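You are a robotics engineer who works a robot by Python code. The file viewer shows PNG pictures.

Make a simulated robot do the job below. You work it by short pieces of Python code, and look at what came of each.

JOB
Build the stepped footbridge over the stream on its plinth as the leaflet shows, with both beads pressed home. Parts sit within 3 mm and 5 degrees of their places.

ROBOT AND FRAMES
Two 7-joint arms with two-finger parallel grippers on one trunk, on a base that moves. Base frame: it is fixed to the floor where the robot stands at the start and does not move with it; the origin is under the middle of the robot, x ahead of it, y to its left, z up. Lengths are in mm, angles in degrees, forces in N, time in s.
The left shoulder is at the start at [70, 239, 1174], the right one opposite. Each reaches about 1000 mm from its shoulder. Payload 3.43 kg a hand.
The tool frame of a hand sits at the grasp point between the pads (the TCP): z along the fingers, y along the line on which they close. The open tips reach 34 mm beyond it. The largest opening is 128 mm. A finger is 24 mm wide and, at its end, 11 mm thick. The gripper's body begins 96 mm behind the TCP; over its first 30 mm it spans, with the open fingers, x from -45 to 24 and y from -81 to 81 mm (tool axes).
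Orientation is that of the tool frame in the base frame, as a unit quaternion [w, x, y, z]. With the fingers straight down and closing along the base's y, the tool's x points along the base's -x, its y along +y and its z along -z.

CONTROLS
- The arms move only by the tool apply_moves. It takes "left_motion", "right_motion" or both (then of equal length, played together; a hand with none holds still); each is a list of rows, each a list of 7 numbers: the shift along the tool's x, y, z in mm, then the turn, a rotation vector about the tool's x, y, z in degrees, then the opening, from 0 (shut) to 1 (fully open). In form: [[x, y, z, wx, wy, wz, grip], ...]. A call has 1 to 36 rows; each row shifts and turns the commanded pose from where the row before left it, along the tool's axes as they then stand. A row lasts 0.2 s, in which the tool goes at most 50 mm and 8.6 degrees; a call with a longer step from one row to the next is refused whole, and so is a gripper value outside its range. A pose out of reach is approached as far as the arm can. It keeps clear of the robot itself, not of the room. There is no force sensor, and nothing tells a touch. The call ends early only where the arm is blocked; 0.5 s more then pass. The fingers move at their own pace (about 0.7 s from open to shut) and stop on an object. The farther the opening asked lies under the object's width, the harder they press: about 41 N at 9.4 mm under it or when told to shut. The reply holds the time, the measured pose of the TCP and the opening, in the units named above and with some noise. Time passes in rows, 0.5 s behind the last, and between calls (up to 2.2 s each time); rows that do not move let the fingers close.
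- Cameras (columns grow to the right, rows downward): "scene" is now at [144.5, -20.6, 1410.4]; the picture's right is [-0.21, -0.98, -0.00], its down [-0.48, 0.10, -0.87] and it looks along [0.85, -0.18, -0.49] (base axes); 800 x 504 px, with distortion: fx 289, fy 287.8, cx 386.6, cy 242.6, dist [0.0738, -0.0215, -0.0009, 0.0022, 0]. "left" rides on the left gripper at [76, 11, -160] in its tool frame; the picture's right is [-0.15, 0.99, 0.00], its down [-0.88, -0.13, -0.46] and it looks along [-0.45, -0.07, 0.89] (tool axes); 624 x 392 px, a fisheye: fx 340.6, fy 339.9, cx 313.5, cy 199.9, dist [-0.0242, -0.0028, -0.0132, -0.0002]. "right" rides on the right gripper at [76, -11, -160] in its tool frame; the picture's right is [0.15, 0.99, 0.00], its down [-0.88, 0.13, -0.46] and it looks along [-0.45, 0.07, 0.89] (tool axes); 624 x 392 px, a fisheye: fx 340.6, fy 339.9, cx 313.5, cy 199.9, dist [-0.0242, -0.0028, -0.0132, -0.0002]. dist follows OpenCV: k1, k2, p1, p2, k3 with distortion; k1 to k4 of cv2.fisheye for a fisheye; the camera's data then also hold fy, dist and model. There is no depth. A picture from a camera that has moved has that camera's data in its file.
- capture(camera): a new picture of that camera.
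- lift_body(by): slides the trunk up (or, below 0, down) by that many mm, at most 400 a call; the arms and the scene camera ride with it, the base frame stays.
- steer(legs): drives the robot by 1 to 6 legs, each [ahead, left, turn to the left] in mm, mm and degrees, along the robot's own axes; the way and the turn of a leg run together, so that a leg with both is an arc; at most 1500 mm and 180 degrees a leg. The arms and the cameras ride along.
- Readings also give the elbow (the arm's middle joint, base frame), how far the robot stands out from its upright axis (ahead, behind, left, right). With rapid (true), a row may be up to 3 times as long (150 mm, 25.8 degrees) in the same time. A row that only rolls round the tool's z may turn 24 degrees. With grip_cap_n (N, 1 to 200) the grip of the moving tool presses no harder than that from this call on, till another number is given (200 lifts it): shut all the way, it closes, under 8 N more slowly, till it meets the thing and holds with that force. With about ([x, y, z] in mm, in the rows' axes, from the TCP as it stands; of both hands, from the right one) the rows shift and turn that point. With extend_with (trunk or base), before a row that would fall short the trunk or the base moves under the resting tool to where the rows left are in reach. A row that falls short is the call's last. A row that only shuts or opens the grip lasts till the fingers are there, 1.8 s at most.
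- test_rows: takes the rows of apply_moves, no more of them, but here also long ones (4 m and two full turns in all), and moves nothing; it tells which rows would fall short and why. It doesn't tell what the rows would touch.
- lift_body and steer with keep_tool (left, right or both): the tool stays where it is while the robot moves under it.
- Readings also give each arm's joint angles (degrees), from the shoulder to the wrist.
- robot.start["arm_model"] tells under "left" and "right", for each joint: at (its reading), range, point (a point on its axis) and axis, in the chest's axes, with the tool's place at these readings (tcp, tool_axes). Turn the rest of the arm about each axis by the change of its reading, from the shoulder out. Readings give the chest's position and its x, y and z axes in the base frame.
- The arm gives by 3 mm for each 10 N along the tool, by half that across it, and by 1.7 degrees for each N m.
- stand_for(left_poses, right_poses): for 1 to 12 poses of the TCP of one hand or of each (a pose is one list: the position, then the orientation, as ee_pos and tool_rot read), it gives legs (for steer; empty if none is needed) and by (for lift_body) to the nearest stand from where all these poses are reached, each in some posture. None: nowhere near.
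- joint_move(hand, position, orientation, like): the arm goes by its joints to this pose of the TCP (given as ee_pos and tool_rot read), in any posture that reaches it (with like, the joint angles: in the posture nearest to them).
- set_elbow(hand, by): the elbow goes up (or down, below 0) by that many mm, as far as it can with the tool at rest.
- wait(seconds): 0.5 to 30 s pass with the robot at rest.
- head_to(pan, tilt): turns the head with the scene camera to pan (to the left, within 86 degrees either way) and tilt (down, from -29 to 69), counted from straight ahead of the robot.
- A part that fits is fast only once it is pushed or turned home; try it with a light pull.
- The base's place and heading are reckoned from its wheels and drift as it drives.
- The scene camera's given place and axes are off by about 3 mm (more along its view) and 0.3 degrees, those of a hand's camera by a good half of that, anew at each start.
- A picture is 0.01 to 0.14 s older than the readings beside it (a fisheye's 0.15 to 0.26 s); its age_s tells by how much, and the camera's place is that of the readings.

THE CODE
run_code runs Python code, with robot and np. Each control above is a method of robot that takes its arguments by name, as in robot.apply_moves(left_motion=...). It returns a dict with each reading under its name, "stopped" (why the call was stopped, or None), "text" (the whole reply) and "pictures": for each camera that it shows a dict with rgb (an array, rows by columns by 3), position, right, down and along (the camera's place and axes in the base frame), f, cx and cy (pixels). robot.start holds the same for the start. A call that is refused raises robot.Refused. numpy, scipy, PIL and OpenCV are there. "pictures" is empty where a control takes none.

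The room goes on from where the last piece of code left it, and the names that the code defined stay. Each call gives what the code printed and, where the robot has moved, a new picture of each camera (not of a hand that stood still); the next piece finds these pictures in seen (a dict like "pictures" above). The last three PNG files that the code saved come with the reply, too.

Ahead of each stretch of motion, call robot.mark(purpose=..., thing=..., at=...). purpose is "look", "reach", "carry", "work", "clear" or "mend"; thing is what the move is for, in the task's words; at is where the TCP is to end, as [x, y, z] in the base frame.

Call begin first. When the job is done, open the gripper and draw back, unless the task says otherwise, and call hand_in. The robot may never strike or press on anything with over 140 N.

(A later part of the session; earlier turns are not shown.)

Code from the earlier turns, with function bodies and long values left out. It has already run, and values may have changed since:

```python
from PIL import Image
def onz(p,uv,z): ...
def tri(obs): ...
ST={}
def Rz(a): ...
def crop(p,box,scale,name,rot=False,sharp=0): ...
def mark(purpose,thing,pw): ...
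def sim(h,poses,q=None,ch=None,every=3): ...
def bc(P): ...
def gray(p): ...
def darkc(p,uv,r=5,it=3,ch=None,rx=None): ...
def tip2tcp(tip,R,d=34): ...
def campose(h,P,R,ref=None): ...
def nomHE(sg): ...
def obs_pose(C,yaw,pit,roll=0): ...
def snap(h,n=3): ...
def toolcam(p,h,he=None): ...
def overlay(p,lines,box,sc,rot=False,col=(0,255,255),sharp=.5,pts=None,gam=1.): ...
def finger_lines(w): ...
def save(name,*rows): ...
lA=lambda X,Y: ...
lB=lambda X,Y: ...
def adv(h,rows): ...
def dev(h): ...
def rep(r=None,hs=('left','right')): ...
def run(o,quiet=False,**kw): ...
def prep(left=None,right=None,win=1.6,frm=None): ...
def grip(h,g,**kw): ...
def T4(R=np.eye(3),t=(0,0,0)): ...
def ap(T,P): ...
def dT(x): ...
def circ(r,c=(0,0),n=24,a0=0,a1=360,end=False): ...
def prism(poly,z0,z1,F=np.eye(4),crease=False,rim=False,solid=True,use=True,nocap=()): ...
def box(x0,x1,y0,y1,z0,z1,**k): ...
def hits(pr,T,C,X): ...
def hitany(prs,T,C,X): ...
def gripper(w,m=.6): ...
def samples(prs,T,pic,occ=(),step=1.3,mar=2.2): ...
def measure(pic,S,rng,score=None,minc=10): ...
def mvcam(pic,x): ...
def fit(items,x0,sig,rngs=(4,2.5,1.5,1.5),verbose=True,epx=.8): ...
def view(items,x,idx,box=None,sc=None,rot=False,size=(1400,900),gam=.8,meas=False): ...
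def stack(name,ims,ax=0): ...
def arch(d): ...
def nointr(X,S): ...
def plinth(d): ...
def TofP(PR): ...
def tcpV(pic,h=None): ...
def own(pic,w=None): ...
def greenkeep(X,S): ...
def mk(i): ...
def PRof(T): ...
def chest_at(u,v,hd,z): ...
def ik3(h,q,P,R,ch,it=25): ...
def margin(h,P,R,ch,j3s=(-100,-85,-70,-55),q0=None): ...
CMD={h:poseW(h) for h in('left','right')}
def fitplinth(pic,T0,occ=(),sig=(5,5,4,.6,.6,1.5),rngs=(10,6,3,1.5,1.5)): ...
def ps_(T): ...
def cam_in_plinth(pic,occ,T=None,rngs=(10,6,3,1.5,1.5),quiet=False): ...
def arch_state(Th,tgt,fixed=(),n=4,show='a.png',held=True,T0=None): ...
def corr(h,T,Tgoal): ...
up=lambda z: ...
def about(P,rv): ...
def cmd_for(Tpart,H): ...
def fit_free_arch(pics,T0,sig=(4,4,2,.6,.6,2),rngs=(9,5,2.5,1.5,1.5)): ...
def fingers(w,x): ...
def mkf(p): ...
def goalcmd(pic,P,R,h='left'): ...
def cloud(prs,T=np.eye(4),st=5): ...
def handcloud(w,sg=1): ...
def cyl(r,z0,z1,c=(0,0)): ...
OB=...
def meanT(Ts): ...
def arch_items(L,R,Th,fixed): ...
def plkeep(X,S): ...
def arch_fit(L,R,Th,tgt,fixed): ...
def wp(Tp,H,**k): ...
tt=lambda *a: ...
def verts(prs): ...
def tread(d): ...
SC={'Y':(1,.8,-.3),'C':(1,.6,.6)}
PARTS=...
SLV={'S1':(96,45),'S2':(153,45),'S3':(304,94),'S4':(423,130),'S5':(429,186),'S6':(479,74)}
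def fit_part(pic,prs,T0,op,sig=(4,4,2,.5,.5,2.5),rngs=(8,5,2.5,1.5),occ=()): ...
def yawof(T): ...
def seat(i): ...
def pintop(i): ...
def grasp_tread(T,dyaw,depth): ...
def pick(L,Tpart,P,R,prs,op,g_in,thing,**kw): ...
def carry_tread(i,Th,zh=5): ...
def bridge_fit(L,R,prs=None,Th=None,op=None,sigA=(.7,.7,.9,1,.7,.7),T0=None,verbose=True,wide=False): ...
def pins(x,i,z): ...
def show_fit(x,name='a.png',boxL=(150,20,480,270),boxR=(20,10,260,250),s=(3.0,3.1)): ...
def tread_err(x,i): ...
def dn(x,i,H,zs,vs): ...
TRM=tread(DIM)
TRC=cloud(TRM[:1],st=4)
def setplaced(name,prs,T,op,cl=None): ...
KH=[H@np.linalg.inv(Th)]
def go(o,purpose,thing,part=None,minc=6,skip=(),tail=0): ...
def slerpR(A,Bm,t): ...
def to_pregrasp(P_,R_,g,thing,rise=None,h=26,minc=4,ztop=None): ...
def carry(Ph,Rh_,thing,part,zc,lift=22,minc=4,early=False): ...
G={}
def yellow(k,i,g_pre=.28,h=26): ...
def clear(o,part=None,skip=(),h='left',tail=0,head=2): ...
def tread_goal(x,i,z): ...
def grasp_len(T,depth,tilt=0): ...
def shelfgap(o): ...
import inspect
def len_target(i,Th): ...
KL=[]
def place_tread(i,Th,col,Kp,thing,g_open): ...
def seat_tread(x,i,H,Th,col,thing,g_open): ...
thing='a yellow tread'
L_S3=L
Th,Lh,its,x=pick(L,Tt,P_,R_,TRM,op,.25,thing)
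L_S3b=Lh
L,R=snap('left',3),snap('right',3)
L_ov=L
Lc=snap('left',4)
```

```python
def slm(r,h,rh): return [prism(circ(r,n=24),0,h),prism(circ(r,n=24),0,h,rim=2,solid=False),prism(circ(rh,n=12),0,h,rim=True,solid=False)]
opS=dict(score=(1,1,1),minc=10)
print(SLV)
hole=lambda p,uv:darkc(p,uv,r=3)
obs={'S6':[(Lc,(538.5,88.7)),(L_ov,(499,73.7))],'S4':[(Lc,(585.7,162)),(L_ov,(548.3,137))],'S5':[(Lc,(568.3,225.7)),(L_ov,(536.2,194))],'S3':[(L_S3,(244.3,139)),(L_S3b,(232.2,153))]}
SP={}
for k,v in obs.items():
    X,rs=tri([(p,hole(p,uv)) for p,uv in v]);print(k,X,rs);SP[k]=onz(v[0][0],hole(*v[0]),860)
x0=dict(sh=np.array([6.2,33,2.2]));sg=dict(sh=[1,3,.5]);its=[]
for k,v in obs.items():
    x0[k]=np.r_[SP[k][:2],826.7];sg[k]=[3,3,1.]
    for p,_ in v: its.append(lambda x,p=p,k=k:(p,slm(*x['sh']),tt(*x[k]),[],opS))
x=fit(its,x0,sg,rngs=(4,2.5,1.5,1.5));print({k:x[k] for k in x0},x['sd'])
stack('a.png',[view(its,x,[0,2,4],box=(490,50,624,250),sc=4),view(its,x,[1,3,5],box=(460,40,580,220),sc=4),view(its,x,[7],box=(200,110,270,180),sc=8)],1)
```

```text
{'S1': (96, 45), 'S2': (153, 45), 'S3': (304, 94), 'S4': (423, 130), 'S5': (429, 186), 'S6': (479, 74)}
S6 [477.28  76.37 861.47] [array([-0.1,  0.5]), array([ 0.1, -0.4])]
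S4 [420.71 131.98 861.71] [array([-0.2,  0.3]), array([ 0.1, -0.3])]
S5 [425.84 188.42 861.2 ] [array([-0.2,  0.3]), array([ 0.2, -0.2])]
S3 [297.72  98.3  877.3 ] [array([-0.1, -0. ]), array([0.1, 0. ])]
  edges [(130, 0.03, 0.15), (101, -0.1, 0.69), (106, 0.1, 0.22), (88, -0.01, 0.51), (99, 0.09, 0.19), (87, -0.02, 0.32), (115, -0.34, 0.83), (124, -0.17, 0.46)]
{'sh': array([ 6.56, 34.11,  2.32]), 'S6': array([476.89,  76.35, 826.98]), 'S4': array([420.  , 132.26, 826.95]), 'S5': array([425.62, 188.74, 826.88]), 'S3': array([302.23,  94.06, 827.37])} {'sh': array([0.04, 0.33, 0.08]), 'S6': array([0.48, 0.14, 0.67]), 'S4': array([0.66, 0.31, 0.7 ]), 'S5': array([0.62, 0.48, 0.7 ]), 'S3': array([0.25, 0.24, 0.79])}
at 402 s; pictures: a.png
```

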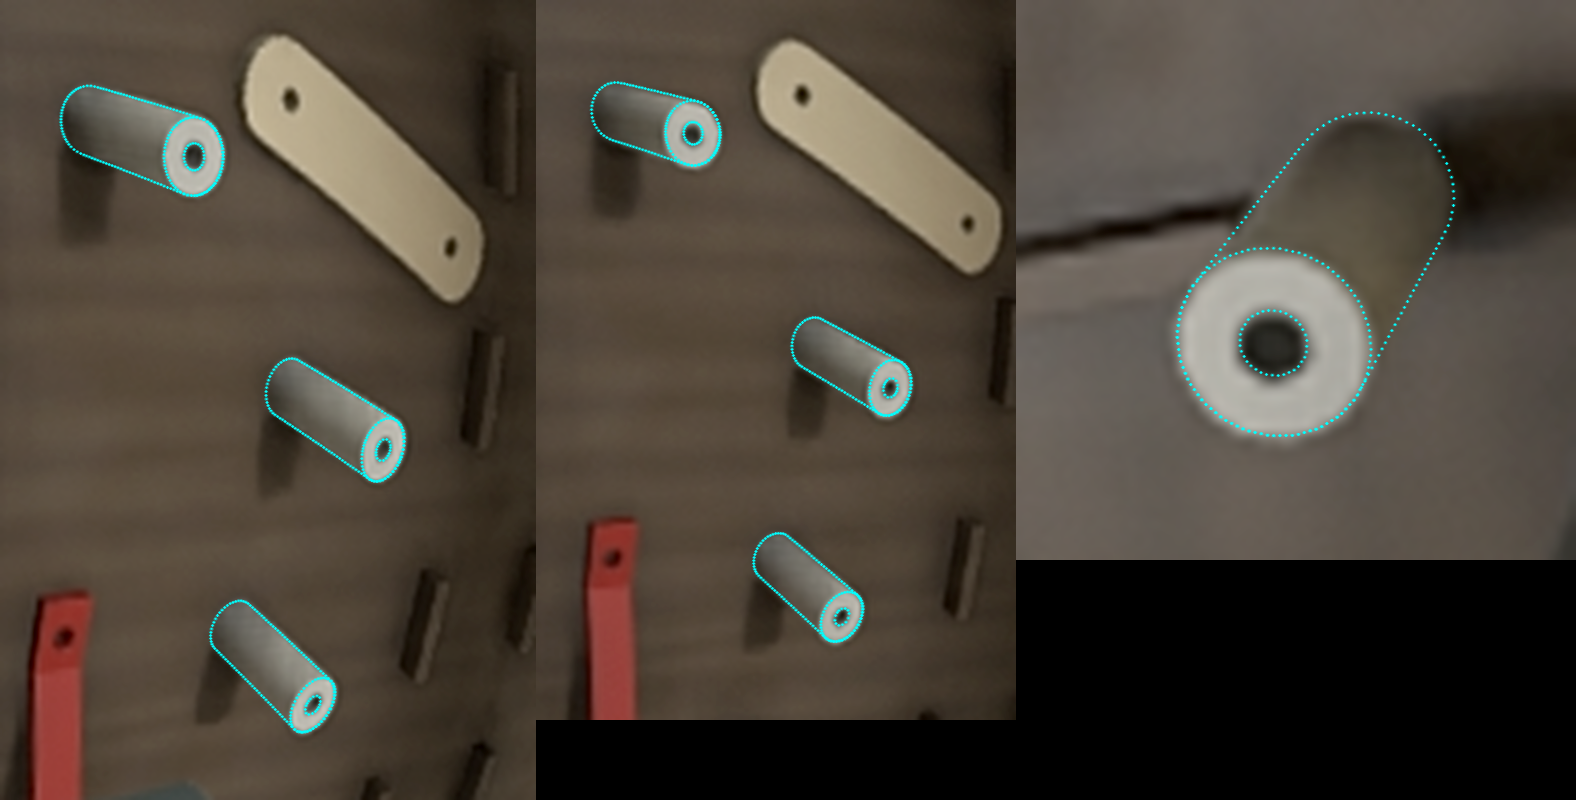

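```python
SLM=slm(6.5,34,2.3);SLC=cloud(SLM[:1],st=3)
for k in ('S3','S4','S5','S6'):
    PARTS[k]=tt(x[k][0],x[k][1],826.8);OB[k]=ap(PARTS[k],SLC)
for k in ('S1','S2'): PARTS[k]=tt(*SLV[k],826.8)
thing='a cream tread';op=dict(score=SC['C'],minc=5)
P_,R_=grasp_len(PARTS['CD'],4.5,0);pre=P_+[0,0,30];p,R=CMD['left'];print(P_,yawof(PARTS['CD']))
w=[dict(p=p+[0,0,22],v=20),dict(p=(605,120,935),v=34),dict(p=(540,165,942),R=slerpR(R,R_,.35),g=.35),dict(p=(445,265,925),R=R_,g=.81),dict(p=pre,v=18)]
o=prep(left=w,win=1.6);sim('left',o['left'][0]);go(o,'reach',thing,minc=4)
L=snap('left',2);Tt,its,x=fit_part(L,TRM,PARTS['CD'],op);print('  found',ps_(Tt))
Image.fromarray(view(its,x,[0],box=(150,20,480,270),sc=3.5,rot=True)).save('a.png')
```

```text
[428.47 281.06 863.45] 90.54658507849345
0 [627. 118. 885.] q [ 103.   19. -115.  117.   92.  -67.  105.] e 0.1 elb [ 321.  165. 1255.] wr [ 627.  117. 1121.]
3 [607. 121. 929.] q [ 107.   22. -113.  119.   96.  -69.  101.] e 0.0 elb [ 293.  156. 1283.] wr [ 608.  121. 1165.]
6 [560. 151. 940.] q [ 108.   30. -113.  119.   97.  -71.   73.] e 0.0 elb [ 239.  144. 1282.] wr [ 560.  151. 1176.]
9 [518. 188. 938.] q [ 107.   35. -113.  115.   97.  -73.   41.] e 0.0 elb [ 199.  132. 1270.] wr [ 518.  188. 1174.]
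12 [481. 228. 931.] q [ 105.   39. -113.  110.   97.  -74.    9.] e 0.0 elb [ 171.  123. 1256.] wr [ 481.  227. 1167.]
15 [445. 265. 922.] q [ 104.   42. -113.  104.   97.  -75.  -19.] e 0.0 elb [ 153.  116. 1243.] wr [ 445.  265. 1158.]
18 [428. 281. 893.] q [ 101.   43. -114.  101.   95.  -73.  -24.] e 0.0 elb [ 149.  116. 1226.] wr [ 428.  281. 1129.]
  clear {'plinth': (23.6, 1, 'hand'), 'archB': (9.9, 4, 'hand'), 'archF': (16.4, 1, 'hand'), 'S5': (20.1, 16, 'hand'), 't-2': (8.8, 1, 'hand'), 't-4': (8.8, 1, 'hand')} zmin 859
  arm-shelf 102 end q [ 101.   43. -114.  101.   95.  -73.  -24.]
18 rows: every row is in reach
left [429.23 282.82 894.6 ] w 103.5 dev [ 0.76  1.76  1.15 -0.11 -0.01  0.14] elb [ 148.  114. 1232.] [ 102.   43. -114.  102.   96.  -73.  -24.] t 409.5 chest 1174.4
  edges [(248, -0.01, 0.29)]
  found [427.92 279.96 834.95   0.02   0.04  90.31]
at 410 s; pictures: scene, left, a.png
```

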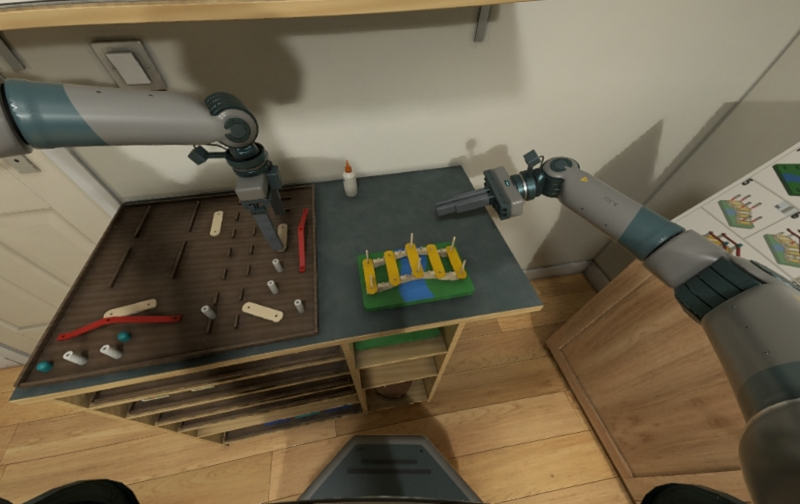

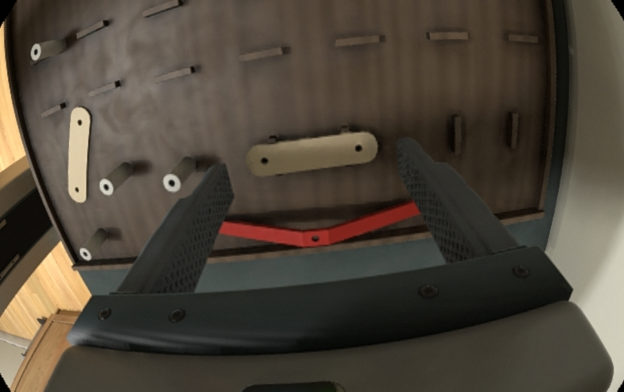

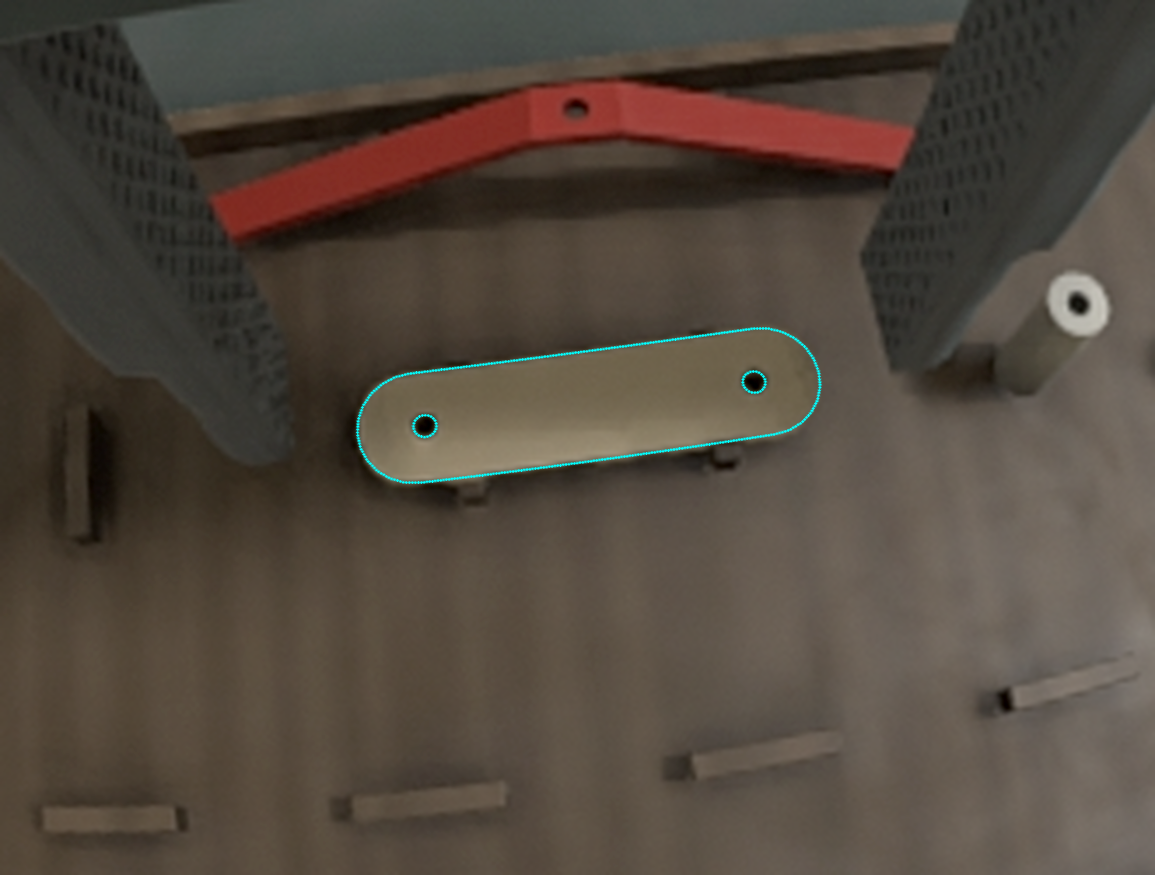

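```python
L_R2=L
def carry2(Ph,Rh_,thing,part,zc,lift=20,minc=4,f=(.25,.62),rf=(.2,.8),back=10,skip=(),dry=False):
    p,R=CMD['left'];d=Ph-p;d[2]=0;D=np.linalg.norm(d);d/=D
    q=lambda s,z:np.r_[(p+d*s)[:2],z]
    w=[dict(p=p+[0,0,lift],v=14),dict(p=q(min(D*f[0],60),max(p[2]+lift+22,min(zc-22,930))),R=slerpR(R,Rh_,rf[0])),dict(p=q(D*f[1],zc),R=slerpR(R,Rh_,rf[1])),dict(p=q(D-back,max(zc,Ph[2]+14)),R=Rh_,v=40),dict(p=Ph+[0,0,6],v=22),dict(p=Ph,v=8)]
    o=prep(left=w,win=1.6)
    if dry: sim('left',o['left'][0]);clear(o,part,skip);return o
    return go(o,'carry',thing,part,minc,skip)
P_,R_=grasp_len(Tt,4.5,0);Th,Lh,its,x=pick(L,Tt,P_,R_,TRM,op,.79,thing);G.update(Th=Th)
if not 86<ST['left_width']<91: raise RuntimeError('grip odd')
i=3;tg=len_target(i,Th);Ph,Rh_=cmd_for(up(pintop(i)+8)@tg,meanT(KL)@Th)
carry2(Ph,Rh_,thing,ap(Th,TRC),zc=982)
L,R=snap('left',3),snap('right',3);x=bridge_fit(L,R,TRM,Th,op,wide=True);e,z=tread_err(x,i);show_fit(x,'a.png')
```

```text
left [428.65 281.03 864.6 ] w 88.5 dev [ 1.13  0.97  0.29  0.15 -0.08 -0.06] elb [ 151.  116. 1213.] [  99.   43. -114.  102.   92.  -70.  -24.] t 413.1 chest 1174.4
  edges [(244, 0.09, 0.47)]
held [ -0.29  -0.24  27.68 179.82  -0.35  89.37] [0.16 0.3  0.65 0.7  0.66 0.32]
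  clear {'archB': (8.2, 16, 'part'), 'archF': (8.3, 16, 'part'), 'S5': (22.7, 2, 'hand'), 'R2': (18.3, 2, 'part'), 't4': (16.9, 16, 'hand'), 't2': (6.6, 16, 'hand')} zmin 844
  arm-shelf 97 end q [ 101.   -2. -108.   93.  100.  -72.   12.]
17 rows: every row is in reach
left [796.35 121.35 909.4 ] w 88.5 dev [0.76 0.47 0.85 0.11 0.04 0.09] elb [ 472.  155. 1249.] [ 101.   -2. -108.   94.  100.  -72.   12.] t 419.7 chest 1175.3
  n/res [(1274, 0.27), (699, 0.31), (235, 0.35), (155, 0.31)] cl [-2.82  0.42 -0.72  0.05 -0.19 -0.09] cr [ 0.63 -1.3  -1.09]
  F0 [-0.06 -0.08  0.07 -0.    0.01  0.  ] F1 [-0.28 -0.2   0.1   0.11 -0.02  0.01] A [-0.16 -0.19 -0.18  0.19  0.64 -0.35]
  holes-pins front [1.51 1.77] back [1.51 1.45] height over seat [16.82 16.29] roll 0.1
at 422 s; pictures: scene, left, a.png
```

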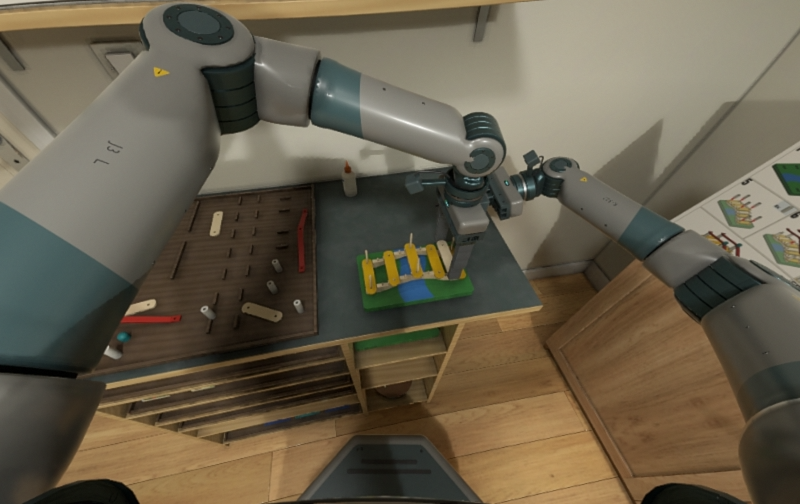

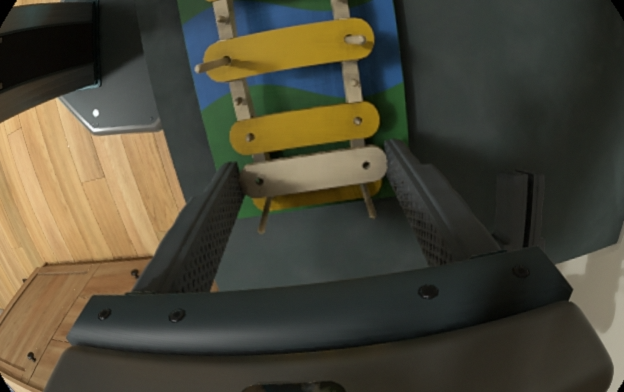

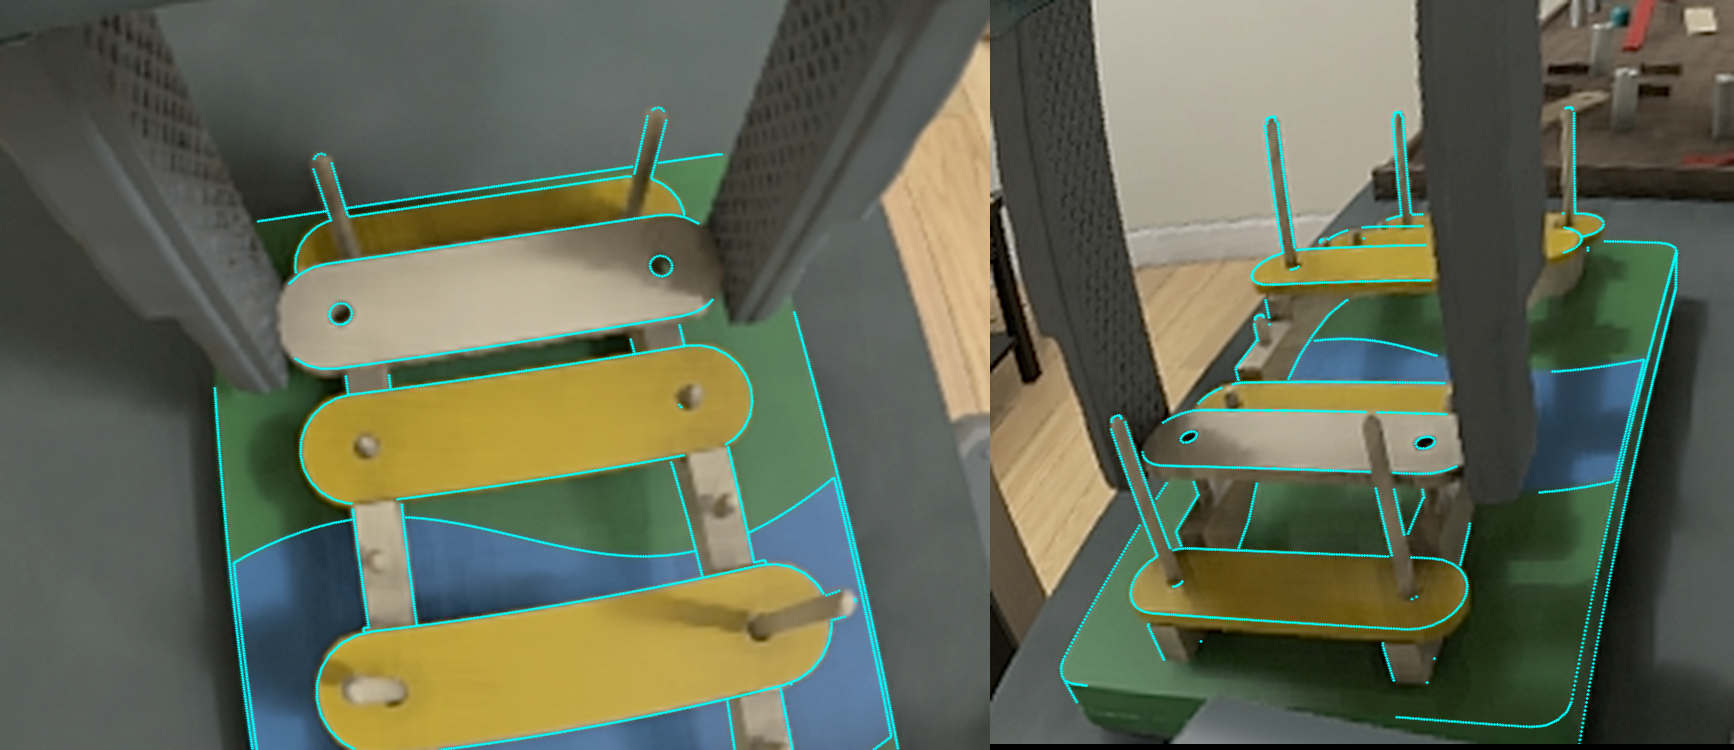

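```python
place_tread(3,Th,'C',KL,thing,.78)
```

```text
n/res [(1268, 0.27), (707, 0.32), (234, 0.35), (155, 0.32)] cl [-2.83  0.43 -0.67  0.07 -0.2  -0.07] cr [ 0.59 -1.27 -1.11]
  F0 [ 0.01 -0.06  0.04  0.01  0.01  0.01] F1 [-0.3  -0.19  0.09  0.18 -0.01  0.05] A [-0.15 -0.21 -0.22  0.21  0.66 -0.36]
  holes-pins front [1.56 1.75] back [1.62 1.46] height over seat [16.84 16.31] roll 0.1
left [794.53 119.72 903.8 ] w 88.5 dev [0.32 0.69 1.24 0.21 0.16 0.05] elb [ 474.  156. 1246.] [ 101.   -2. -108.   95.   99.  -71.   14.] t 427.0 chest 1175.3
  n/res [(1301, 0.24), (691, 0.32), (232, 0.36), (152, 0.24)] cl [-1.69  0.5  -0.72  0.1  -0.2  -0.08] cr [ 0.69 -1.32 -1.16]
  F0 [-0.03 -0.04  0.03 -0.07  0.01  0.08] F1 [-0.31 -0.23  0.07  0.21 -0.01  0.08] A [-0.05 -0.23 -0.23  0.25  0.68 -0.31]
  holes-pins front [-0.11 -0.81] back [-0.14 -1.14] height over seat [11.41 11.38] roll 0.1
left [795.59 119.35 896.8 ] w 88.5 dev [ 1.2  -0.18  0.43  0.2   0.08  0.08] elb [ 474.  154. 1241.] [ 100.   -2. -108.   95.   98.  -71.   14.] t 431.7 chest 1175.3
  n/res [(1280, 0.28), (733, 0.3), (142, 0.29), (147, 0.31)] cl [-2.93  1.36 -2.52 -0.08 -0.26 -0.07] cr [ 0.34 -1.06 -1.41]
  F0 [-0.12  0.09  0.04 -0.3   0.    0.03] F1 [-0.31 -0.24  0.07  0.09 -0.02  0.04] A [-0.03 -0.21 -0.28  0.78  0.68 -0.3 ]
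  holes-pins front [-0.41 -0.32] back [-0.62 -0.36] height over seat [5.23 4.98] roll 0.5
left [794.58 120.13 892.4 ] w 88.5 dev [0.25 0.62 1.23 0.12 0.25 0.2 ] elb [ 475.  153. 1243.] [ 100.   -2. -109.   95.   98.  -70.   14.] t 436.4 chest 1176.9
  n/res [(1245, 0.29), (735, 0.32), (106, 0.22), (131, 0.27)] cl [-2.54  1.45 -2.16 -0.07 -0.08 -0.05] cr [ 0.28 -1.02 -1.58]
  F0 [-0.19  0.12  0.03 -0.16 -0.   -0.  ] F1 [-0.26 -0.26  0.07  0.16 -0.02  0.06] A [ 0.43 -0.19 -0.3   0.2   0.59 -0.29]
  holes-pins front [-0.05  0.17] back [-0.27  0.1 ] height over seat [0.67 0.56] roll 0.0
left [794.32 119.8  891.7 ] w 99.5 dev [-0.01  0.29  0.53  0.03 -0.1   0.09] elb [ 473.  154. 1242.] [ 100.   -2. -109.   95.   98.  -70.   14.] t 438.2 chest 1176.9
  holes-pins front [ 0.05 -0.2 ] back [-0.18 -0.27] height over seat [0.   0.05] roll -0.2
at 440 s; pictures: scene, left, a.png, b.png
```

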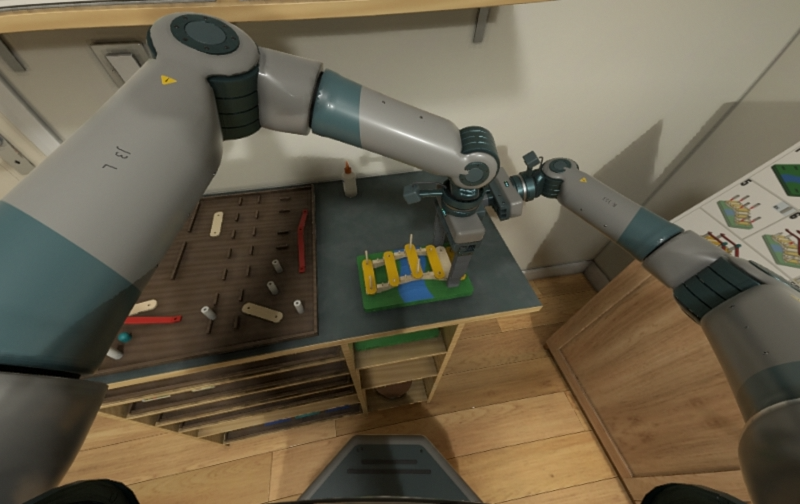

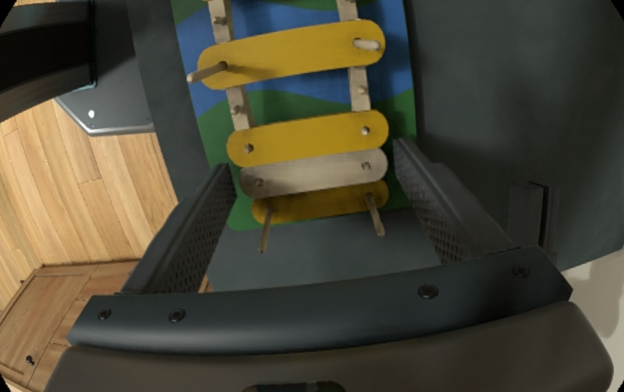

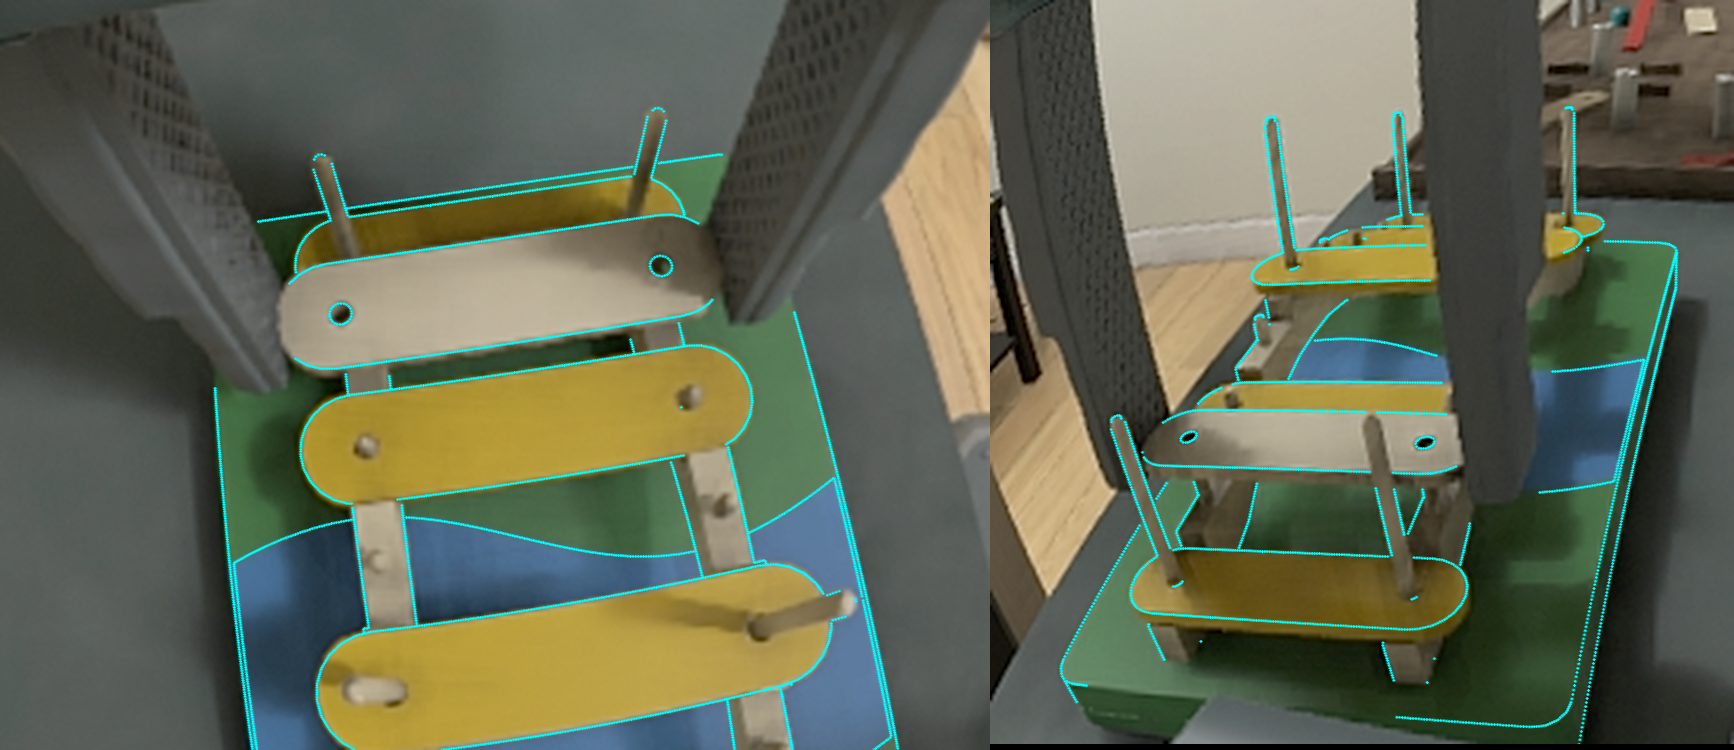

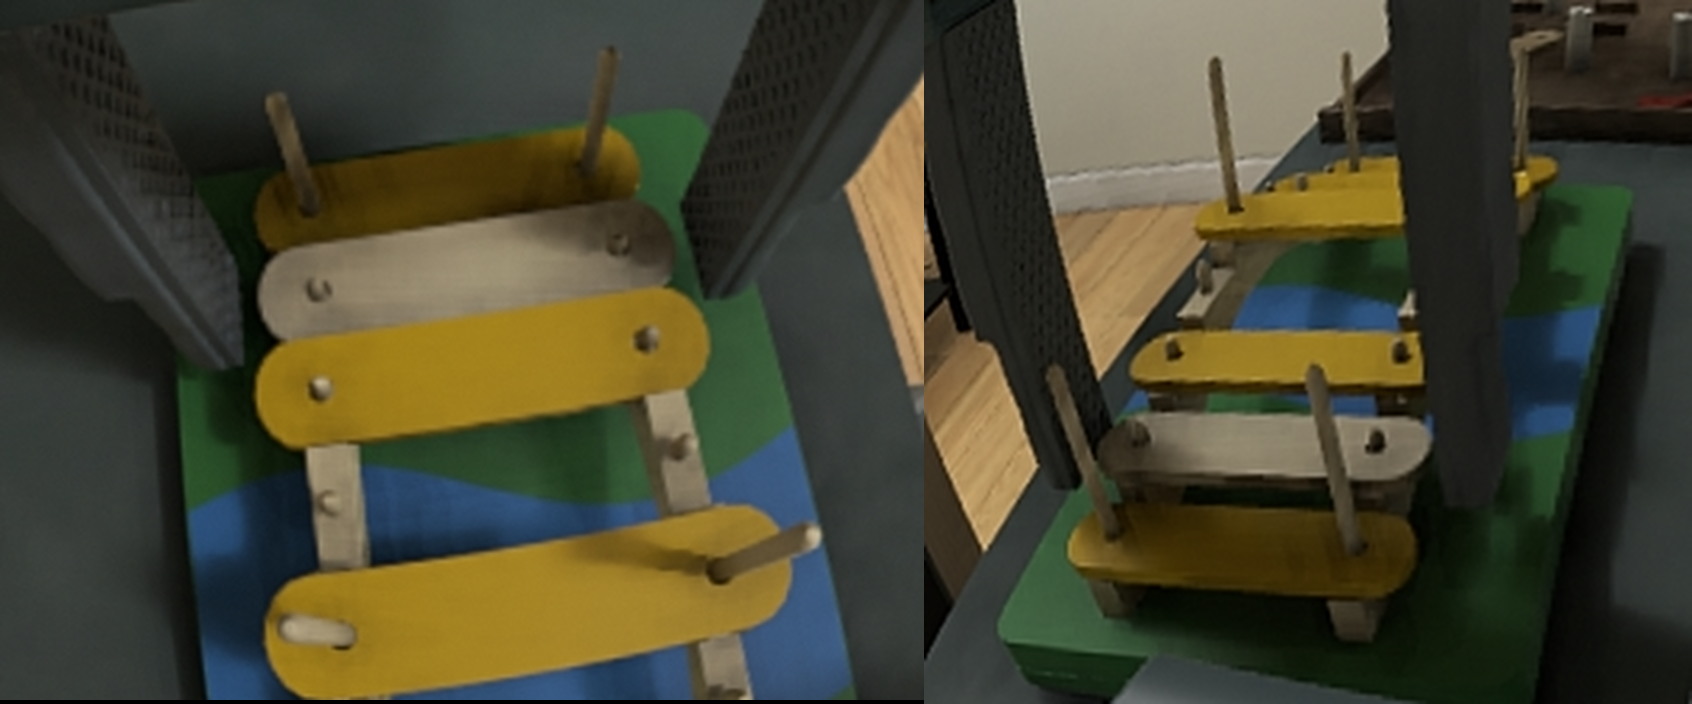

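```python
P_,R_=grasp_len(PARTS['CC'],0,0);pre=P_+[0,0,26];p,R=CMD['left'];print(P_,ps_(PARTS['CC']))
w=[dict(p=p+[0,0,30],v=22),dict(p=(765,122,975),v=38),dict(p=(660,165,980),R=slerpR(R,R_,.3)),dict(p=(300,345,908),R=R_,g=.81),dict(p=pre,v=18)]
o=prep(left=w,win=1.6);sim('left',o['left'][0]);go(o,'reach',thing,minc=4)
L=snap('left',3);Tt,its,x=fit_part(L,TRM,PARTS['CC'],op);print('  found',ps_(Tt))
Image.fromarray(view(its,x,[0],box=(150,20,480,270),sc=3.5,rot=True)).save('a.png')
```

```text
[258.89 364.62 860.86] [258.89 364.62 826.86   0.03  -0.16  93.73]
0 [794. 120. 891.] q [ 100.   -2. -109.   94.   98.  -70.   13.] e 0.1 elb [ 477.  154. 1238.] wr [ 794.  117. 1127.]
3 [782. 121. 944.] q [ 104.    0. -106.   96.  102.  -73.   12.] e 0.0 elb [ 458.  153. 1272.] wr [ 781.  118. 1180.]
6 [686. 154. 979.] q [ 107.   14. -106.  105.  103.  -75.    8.] e 0.0 elb [ 358.  158. 1295.] wr [ 686.  152. 1215.]
9 [573. 209. 963.] q [ 107.   28. -109.  108.  101.  -75.   -3.] e 0.0 elb [ 250.  148. 1279.] wr [ 573.  207. 1199.]
12 [461. 265. 940.] q [ 105.   41. -112.  104.   98.  -75.  -18.] e 0.0 elb [ 165.  120. 1256.] wr [ 461.  264. 1176.]
15 [348. 321. 918.] q [ 103.   49. -114.   93.   98.  -75.  -35.] e 0.0 elb [ 112.   92. 1233.] wr [ 348.  321. 1154.]
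18 [276. 357. 896.] q [ 100.   51. -114.   83.   99.  -75.  -47.] e 0.0 elb [  96.   83. 1216.] wr [ 276.  357. 1132.]
20 [259. 365. 887.] q [  99.   52. -115.   80.   99.  -74.  -50.] e 0.0 elb [  95.   82. 1210.] wr [ 259.  365. 1123.]
  clear {'archB': (19.1, 1, 'hand'), 'archF': (5.0, 4, 'hand'), 't2': (12.5, 1, 'hand'), 't3': (17.5, 1, 'hand')} zmin 853
  arm-shelf 87 end q [  99.   52. -115.   80.   99.  -74.  -50.]
20 rows: every row is in reach
left [259.16 365.71 888.5 ] w 102.4 dev [ 0.28  1.09  1.64  0.12 -0.1  -0.16] elb [  91.   80. 1215.] [  99.   52. -114.   81.   98.  -74.  -50.] t 447.9 chest 1179.7
  edges [(250, -0.01, 0.3)]
  found [258.   365.11 826.48   0.2   -0.15  93.83]
at 449 s; pictures: scene, left, a.png
```

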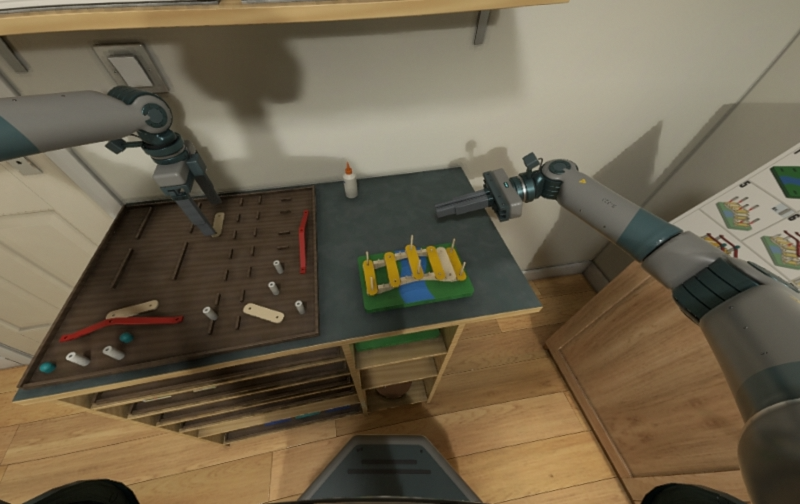

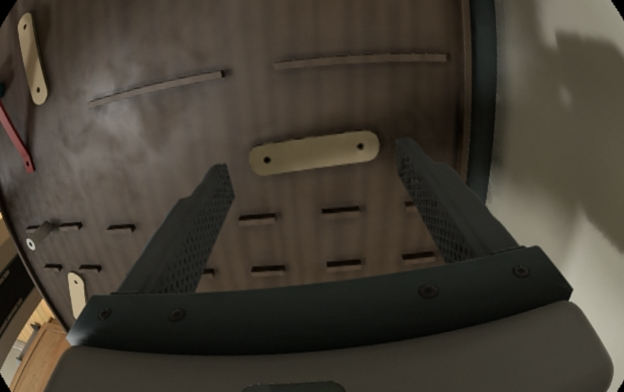

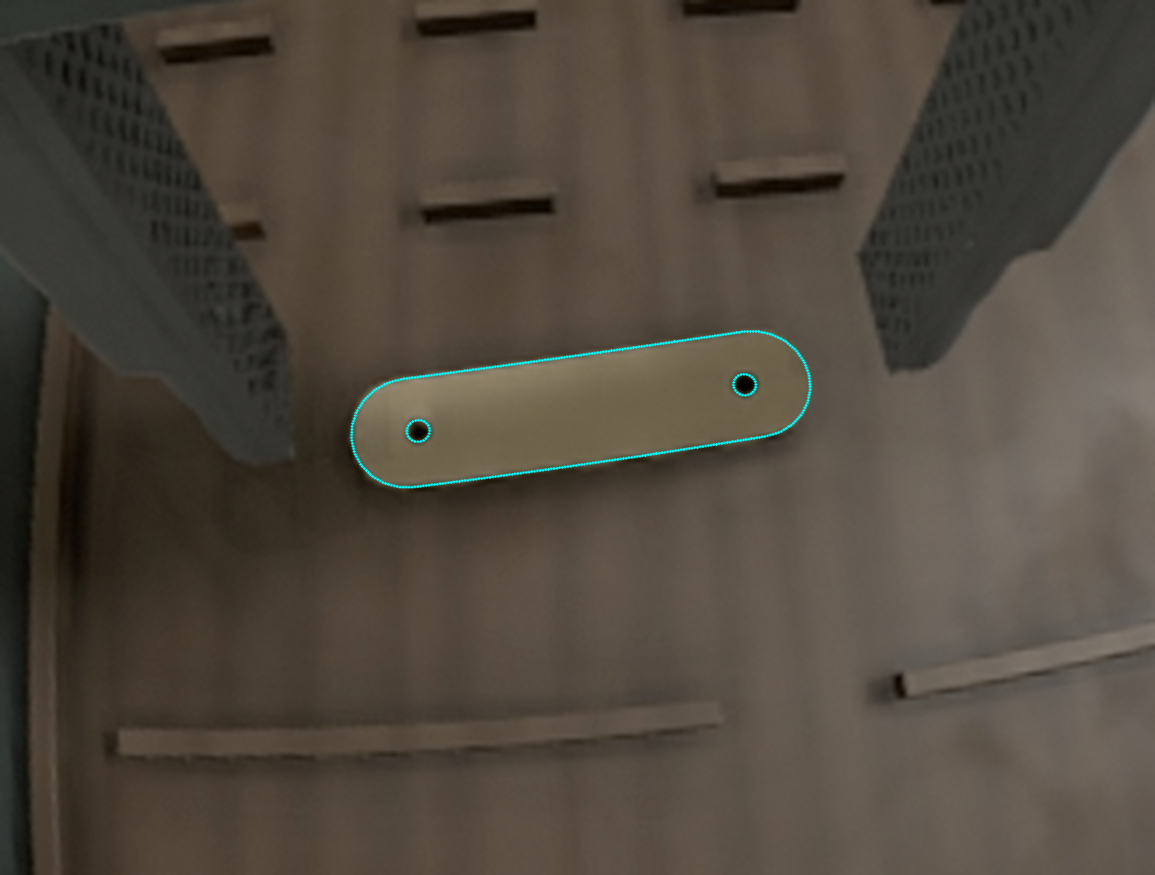

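```python
L_CC=L
def pick_floor(L,Tt,thing,g_in=.78,depth=1.2):
    P_,R_=grasp_len(T4(Rz(yawof(Tt)),Tt[:3,3]),depth,0)
    g=goalcmd(L,P_,R_);mark('reach',thing,g[0]);p=CMD['left'][0]
    run(prep(left=[dict(p=np.r_[g[0][:2],p[2]-(p[2]-g[0][2])*.4],R=g[1],v=11,g=g_in),dict(p=g[0]+[0,0,4],v=9),dict(p=g[0],v=3)],win=1))
    L1=snap('left',2);T1,its,x=fit_part(L1,TRM,Tt,op,sig=(2,2,2,.5,.5,1.5),rngs=(5,2.5,1.5));Tr=np.linalg.inv(TofP(tcpV(L1)))@T1;print('tread in tool',Tr[:3,3])
    if Tr[2,3]>35.2 or np.abs(Tr[:2,3]).max()>3: raise RuntimeError('not down')
    grip('left',0)
    L2_=snap('left',3);Tg,its,x=fit_part(L2_,TRM,T1,op,sig=(1.5,1.5,1.2,1,.7,1.5),rngs=(5,2.5,1.5))
    Th=np.linalg.inv(TofP(tcpV(L2_)))@Tg;print('held',ps_(np.linalg.inv(Th)),x['sd']['A']);return Th,L2_,its,x
Th,Lh,its,x=pick_floor(L,Tt,thing);G.update(Th=Th)
Image.fromarray(view(its,x,[0],box=(180,80,440,250),sc=4.5,rot=True)).save('a.png')
```

```text
left [260.34 365.96 860.3 ] w 99.6 dev [ 2.3   0.57  1.21  0.05 -0.13 -0.17] elb [  93.   83. 1199.] [  96.   52. -113.   80.   97.  -72.  -50.] t 450.7 chest 1179.7
  edges [(280, -0.04, 0.27)]
tread in tool [ 0.52  0.11 31.96]
left [260.6  366.29 860.2 ] w 87.8 dev [ 2.56  0.91  1.11  0.06 -0.25 -0.29] elb [  96.   82. 1199.] [  96.   52. -113.   80.   97.  -72.  -50.] t 452.5 chest 1179.7
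  edges [(234, -0.01, 0.26)]
held [   0.33    0.18   32.01 -179.69    1.19   89.99] [0.17 0.3  0.65 0.62 0.64 0.29]
at 454 s; pictures: scene, left, a.png
```

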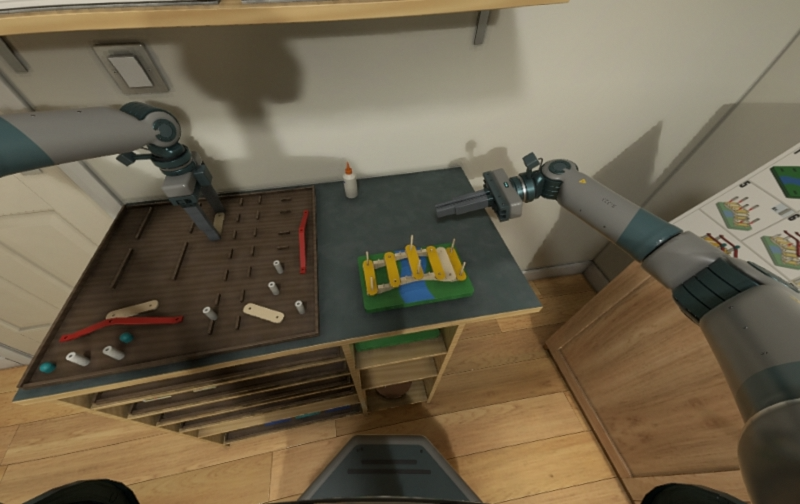

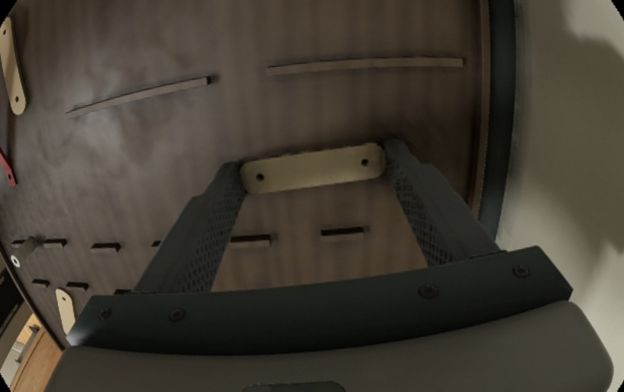

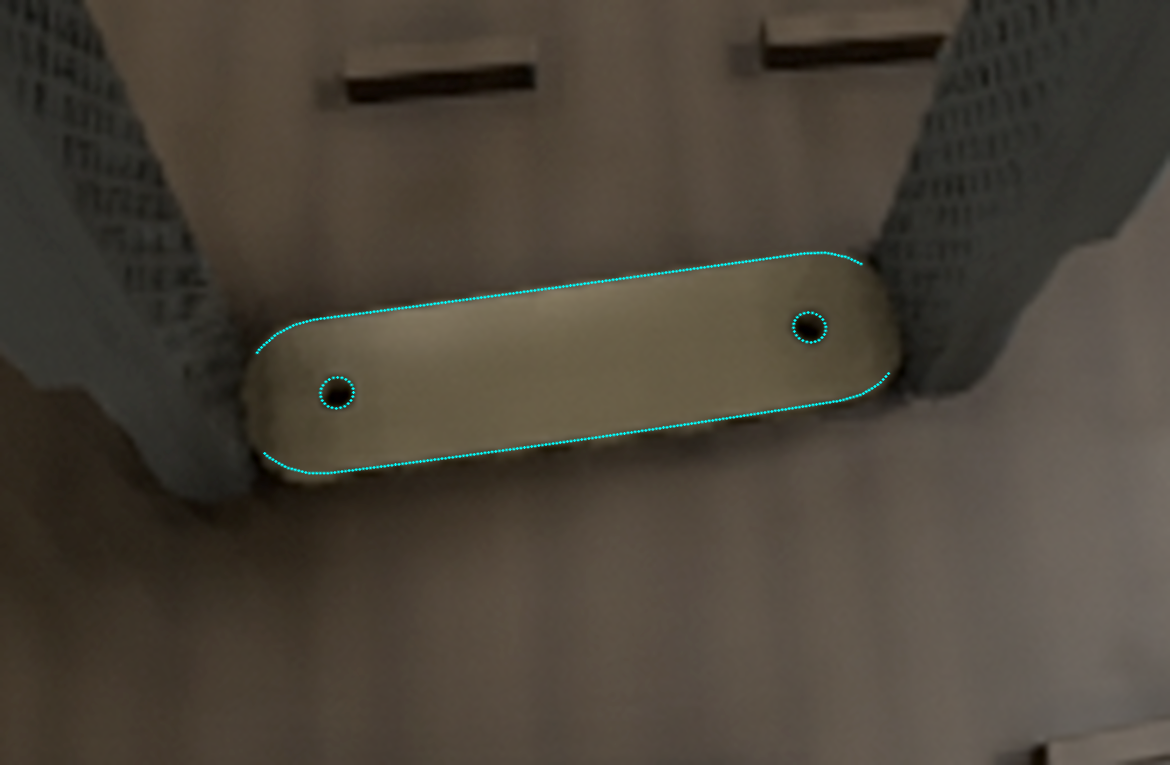

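```python
i=1;tg=len_target(i,Th);Ph,Rh_=cmd_for(up(pintop(i)+8)@tg,meanT(KL)@Th)
carry2(Ph,Rh_,thing,ap(Th,TRC),zc=985,f=(.25,.75),back=4)
L,R=snap('left',3),snap('right',3);x=bridge_fit(L,R,TRM,Th,op,wide=True);e,z=tread_err(x,i);show_fit(x,'a.png')
```

```text
clear {'shelf': (16.7, 9, 'hand'), 'shelfU': (16.5, 9, 'hand'), 'archB': (9.4, 16, 'part'), 'archF': (9.1, 16, 'part'), 't0': (8.6, 19, 'part'), 't2': (21.4, 19, 'hand')} zmin 839
  arm-shelf 73 end q [ 102.    5. -107.  102.   99.  -71.   14.]
Traceback (most recent call last):
  File "code99", line 2, in <module>
    carry2(Ph,Rh_,thing,ap(Th,TRC),zc=985,f=(.25,.75),back=4)
    ~~~~~~^^^^^^^^^^^^^^^^^^^^^^^^^^^^^^^^^^^^^^^^^^^^^^^^^^^
  File "code95", line 8, in carry2
    return go(o,'carry',thing,part,minc,skip)
  File "code76", line 14, in go
    if c<minc or min(em)<75 or not test(o): raise RuntimeError('path not accepted')
                                            ^^^^^^^^^^^^^^^^^^^^^^^^^^^^^^^^^^^^^^^
RuntimeError: path not accepted
at 454 s; pictures: none, as the robot has not moved
```

```python
p,R=CMD['left']
w=[dict(p=p+[0,0,18],v=14),dict(p=(305,328,902),R=slerpR(R,Rh_,.2)),dict(p=(520,185,935),R=slerpR(R,Rh_,.7)),dict(p=(670,128,988),R=Rh_),dict(p=(Ph[0]-3,Ph[1],988),v=38),dict(p=Ph+[0,0,8],v=22),dict(p=Ph,v=8)]
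o=prep(left=w,win=1.6);go(o,'carry',thing,ap(Th,TRC),4)
L,R=snap('left',3),snap('right',3);x=bridge_fit(L,R,TRM,Th,op,wide=True);e,z=tread_err(x,i);show_fit(x,'a.png')
```

```text
clear {'archB': (10.5, 16, 'part'), 'archF': (10.5, 16, 'part'), 't0': (8.6, 19, 'part'), 't2': (21.4, 19, 'hand')} zmin 835
  arm-shelf 106 end q [ 101.    6. -106.  102.   98.  -72.   14.]
20 rows: every row is in reach
left [747.44 120.08 930.  ] w 87.8 dev [ 0.92 -0.24  1.2   0.04  0.22  0.25] elb [ 417.  163. 1261.] [ 102.    6. -106.  103.   98.  -72.   15.] t 461.4 chest 1181.4
  n/res [(1281, 0.25), (956, 0.31), (204, 0.38), (137, 0.26)] cl [-3.23 -0.08 -2.8  -0.1  -0.2  -0.06] cr [-0.5  -1.51 -1.19]
  F0 [-0.15  0.1   0.05 -0.22 -0.   -0.04] F1 [-0.29 -0.36  0.05 -0.01 -0.03 -0.01] A [ 0.08  0.04  0.12 -0.75  0.08  0.01]
  holes-pins front [0.72 0.57] back [-0.17  0.48] height over seat [18.03 17.97] roll -0.8
at 463 s; pictures: scene, left, a.png
```

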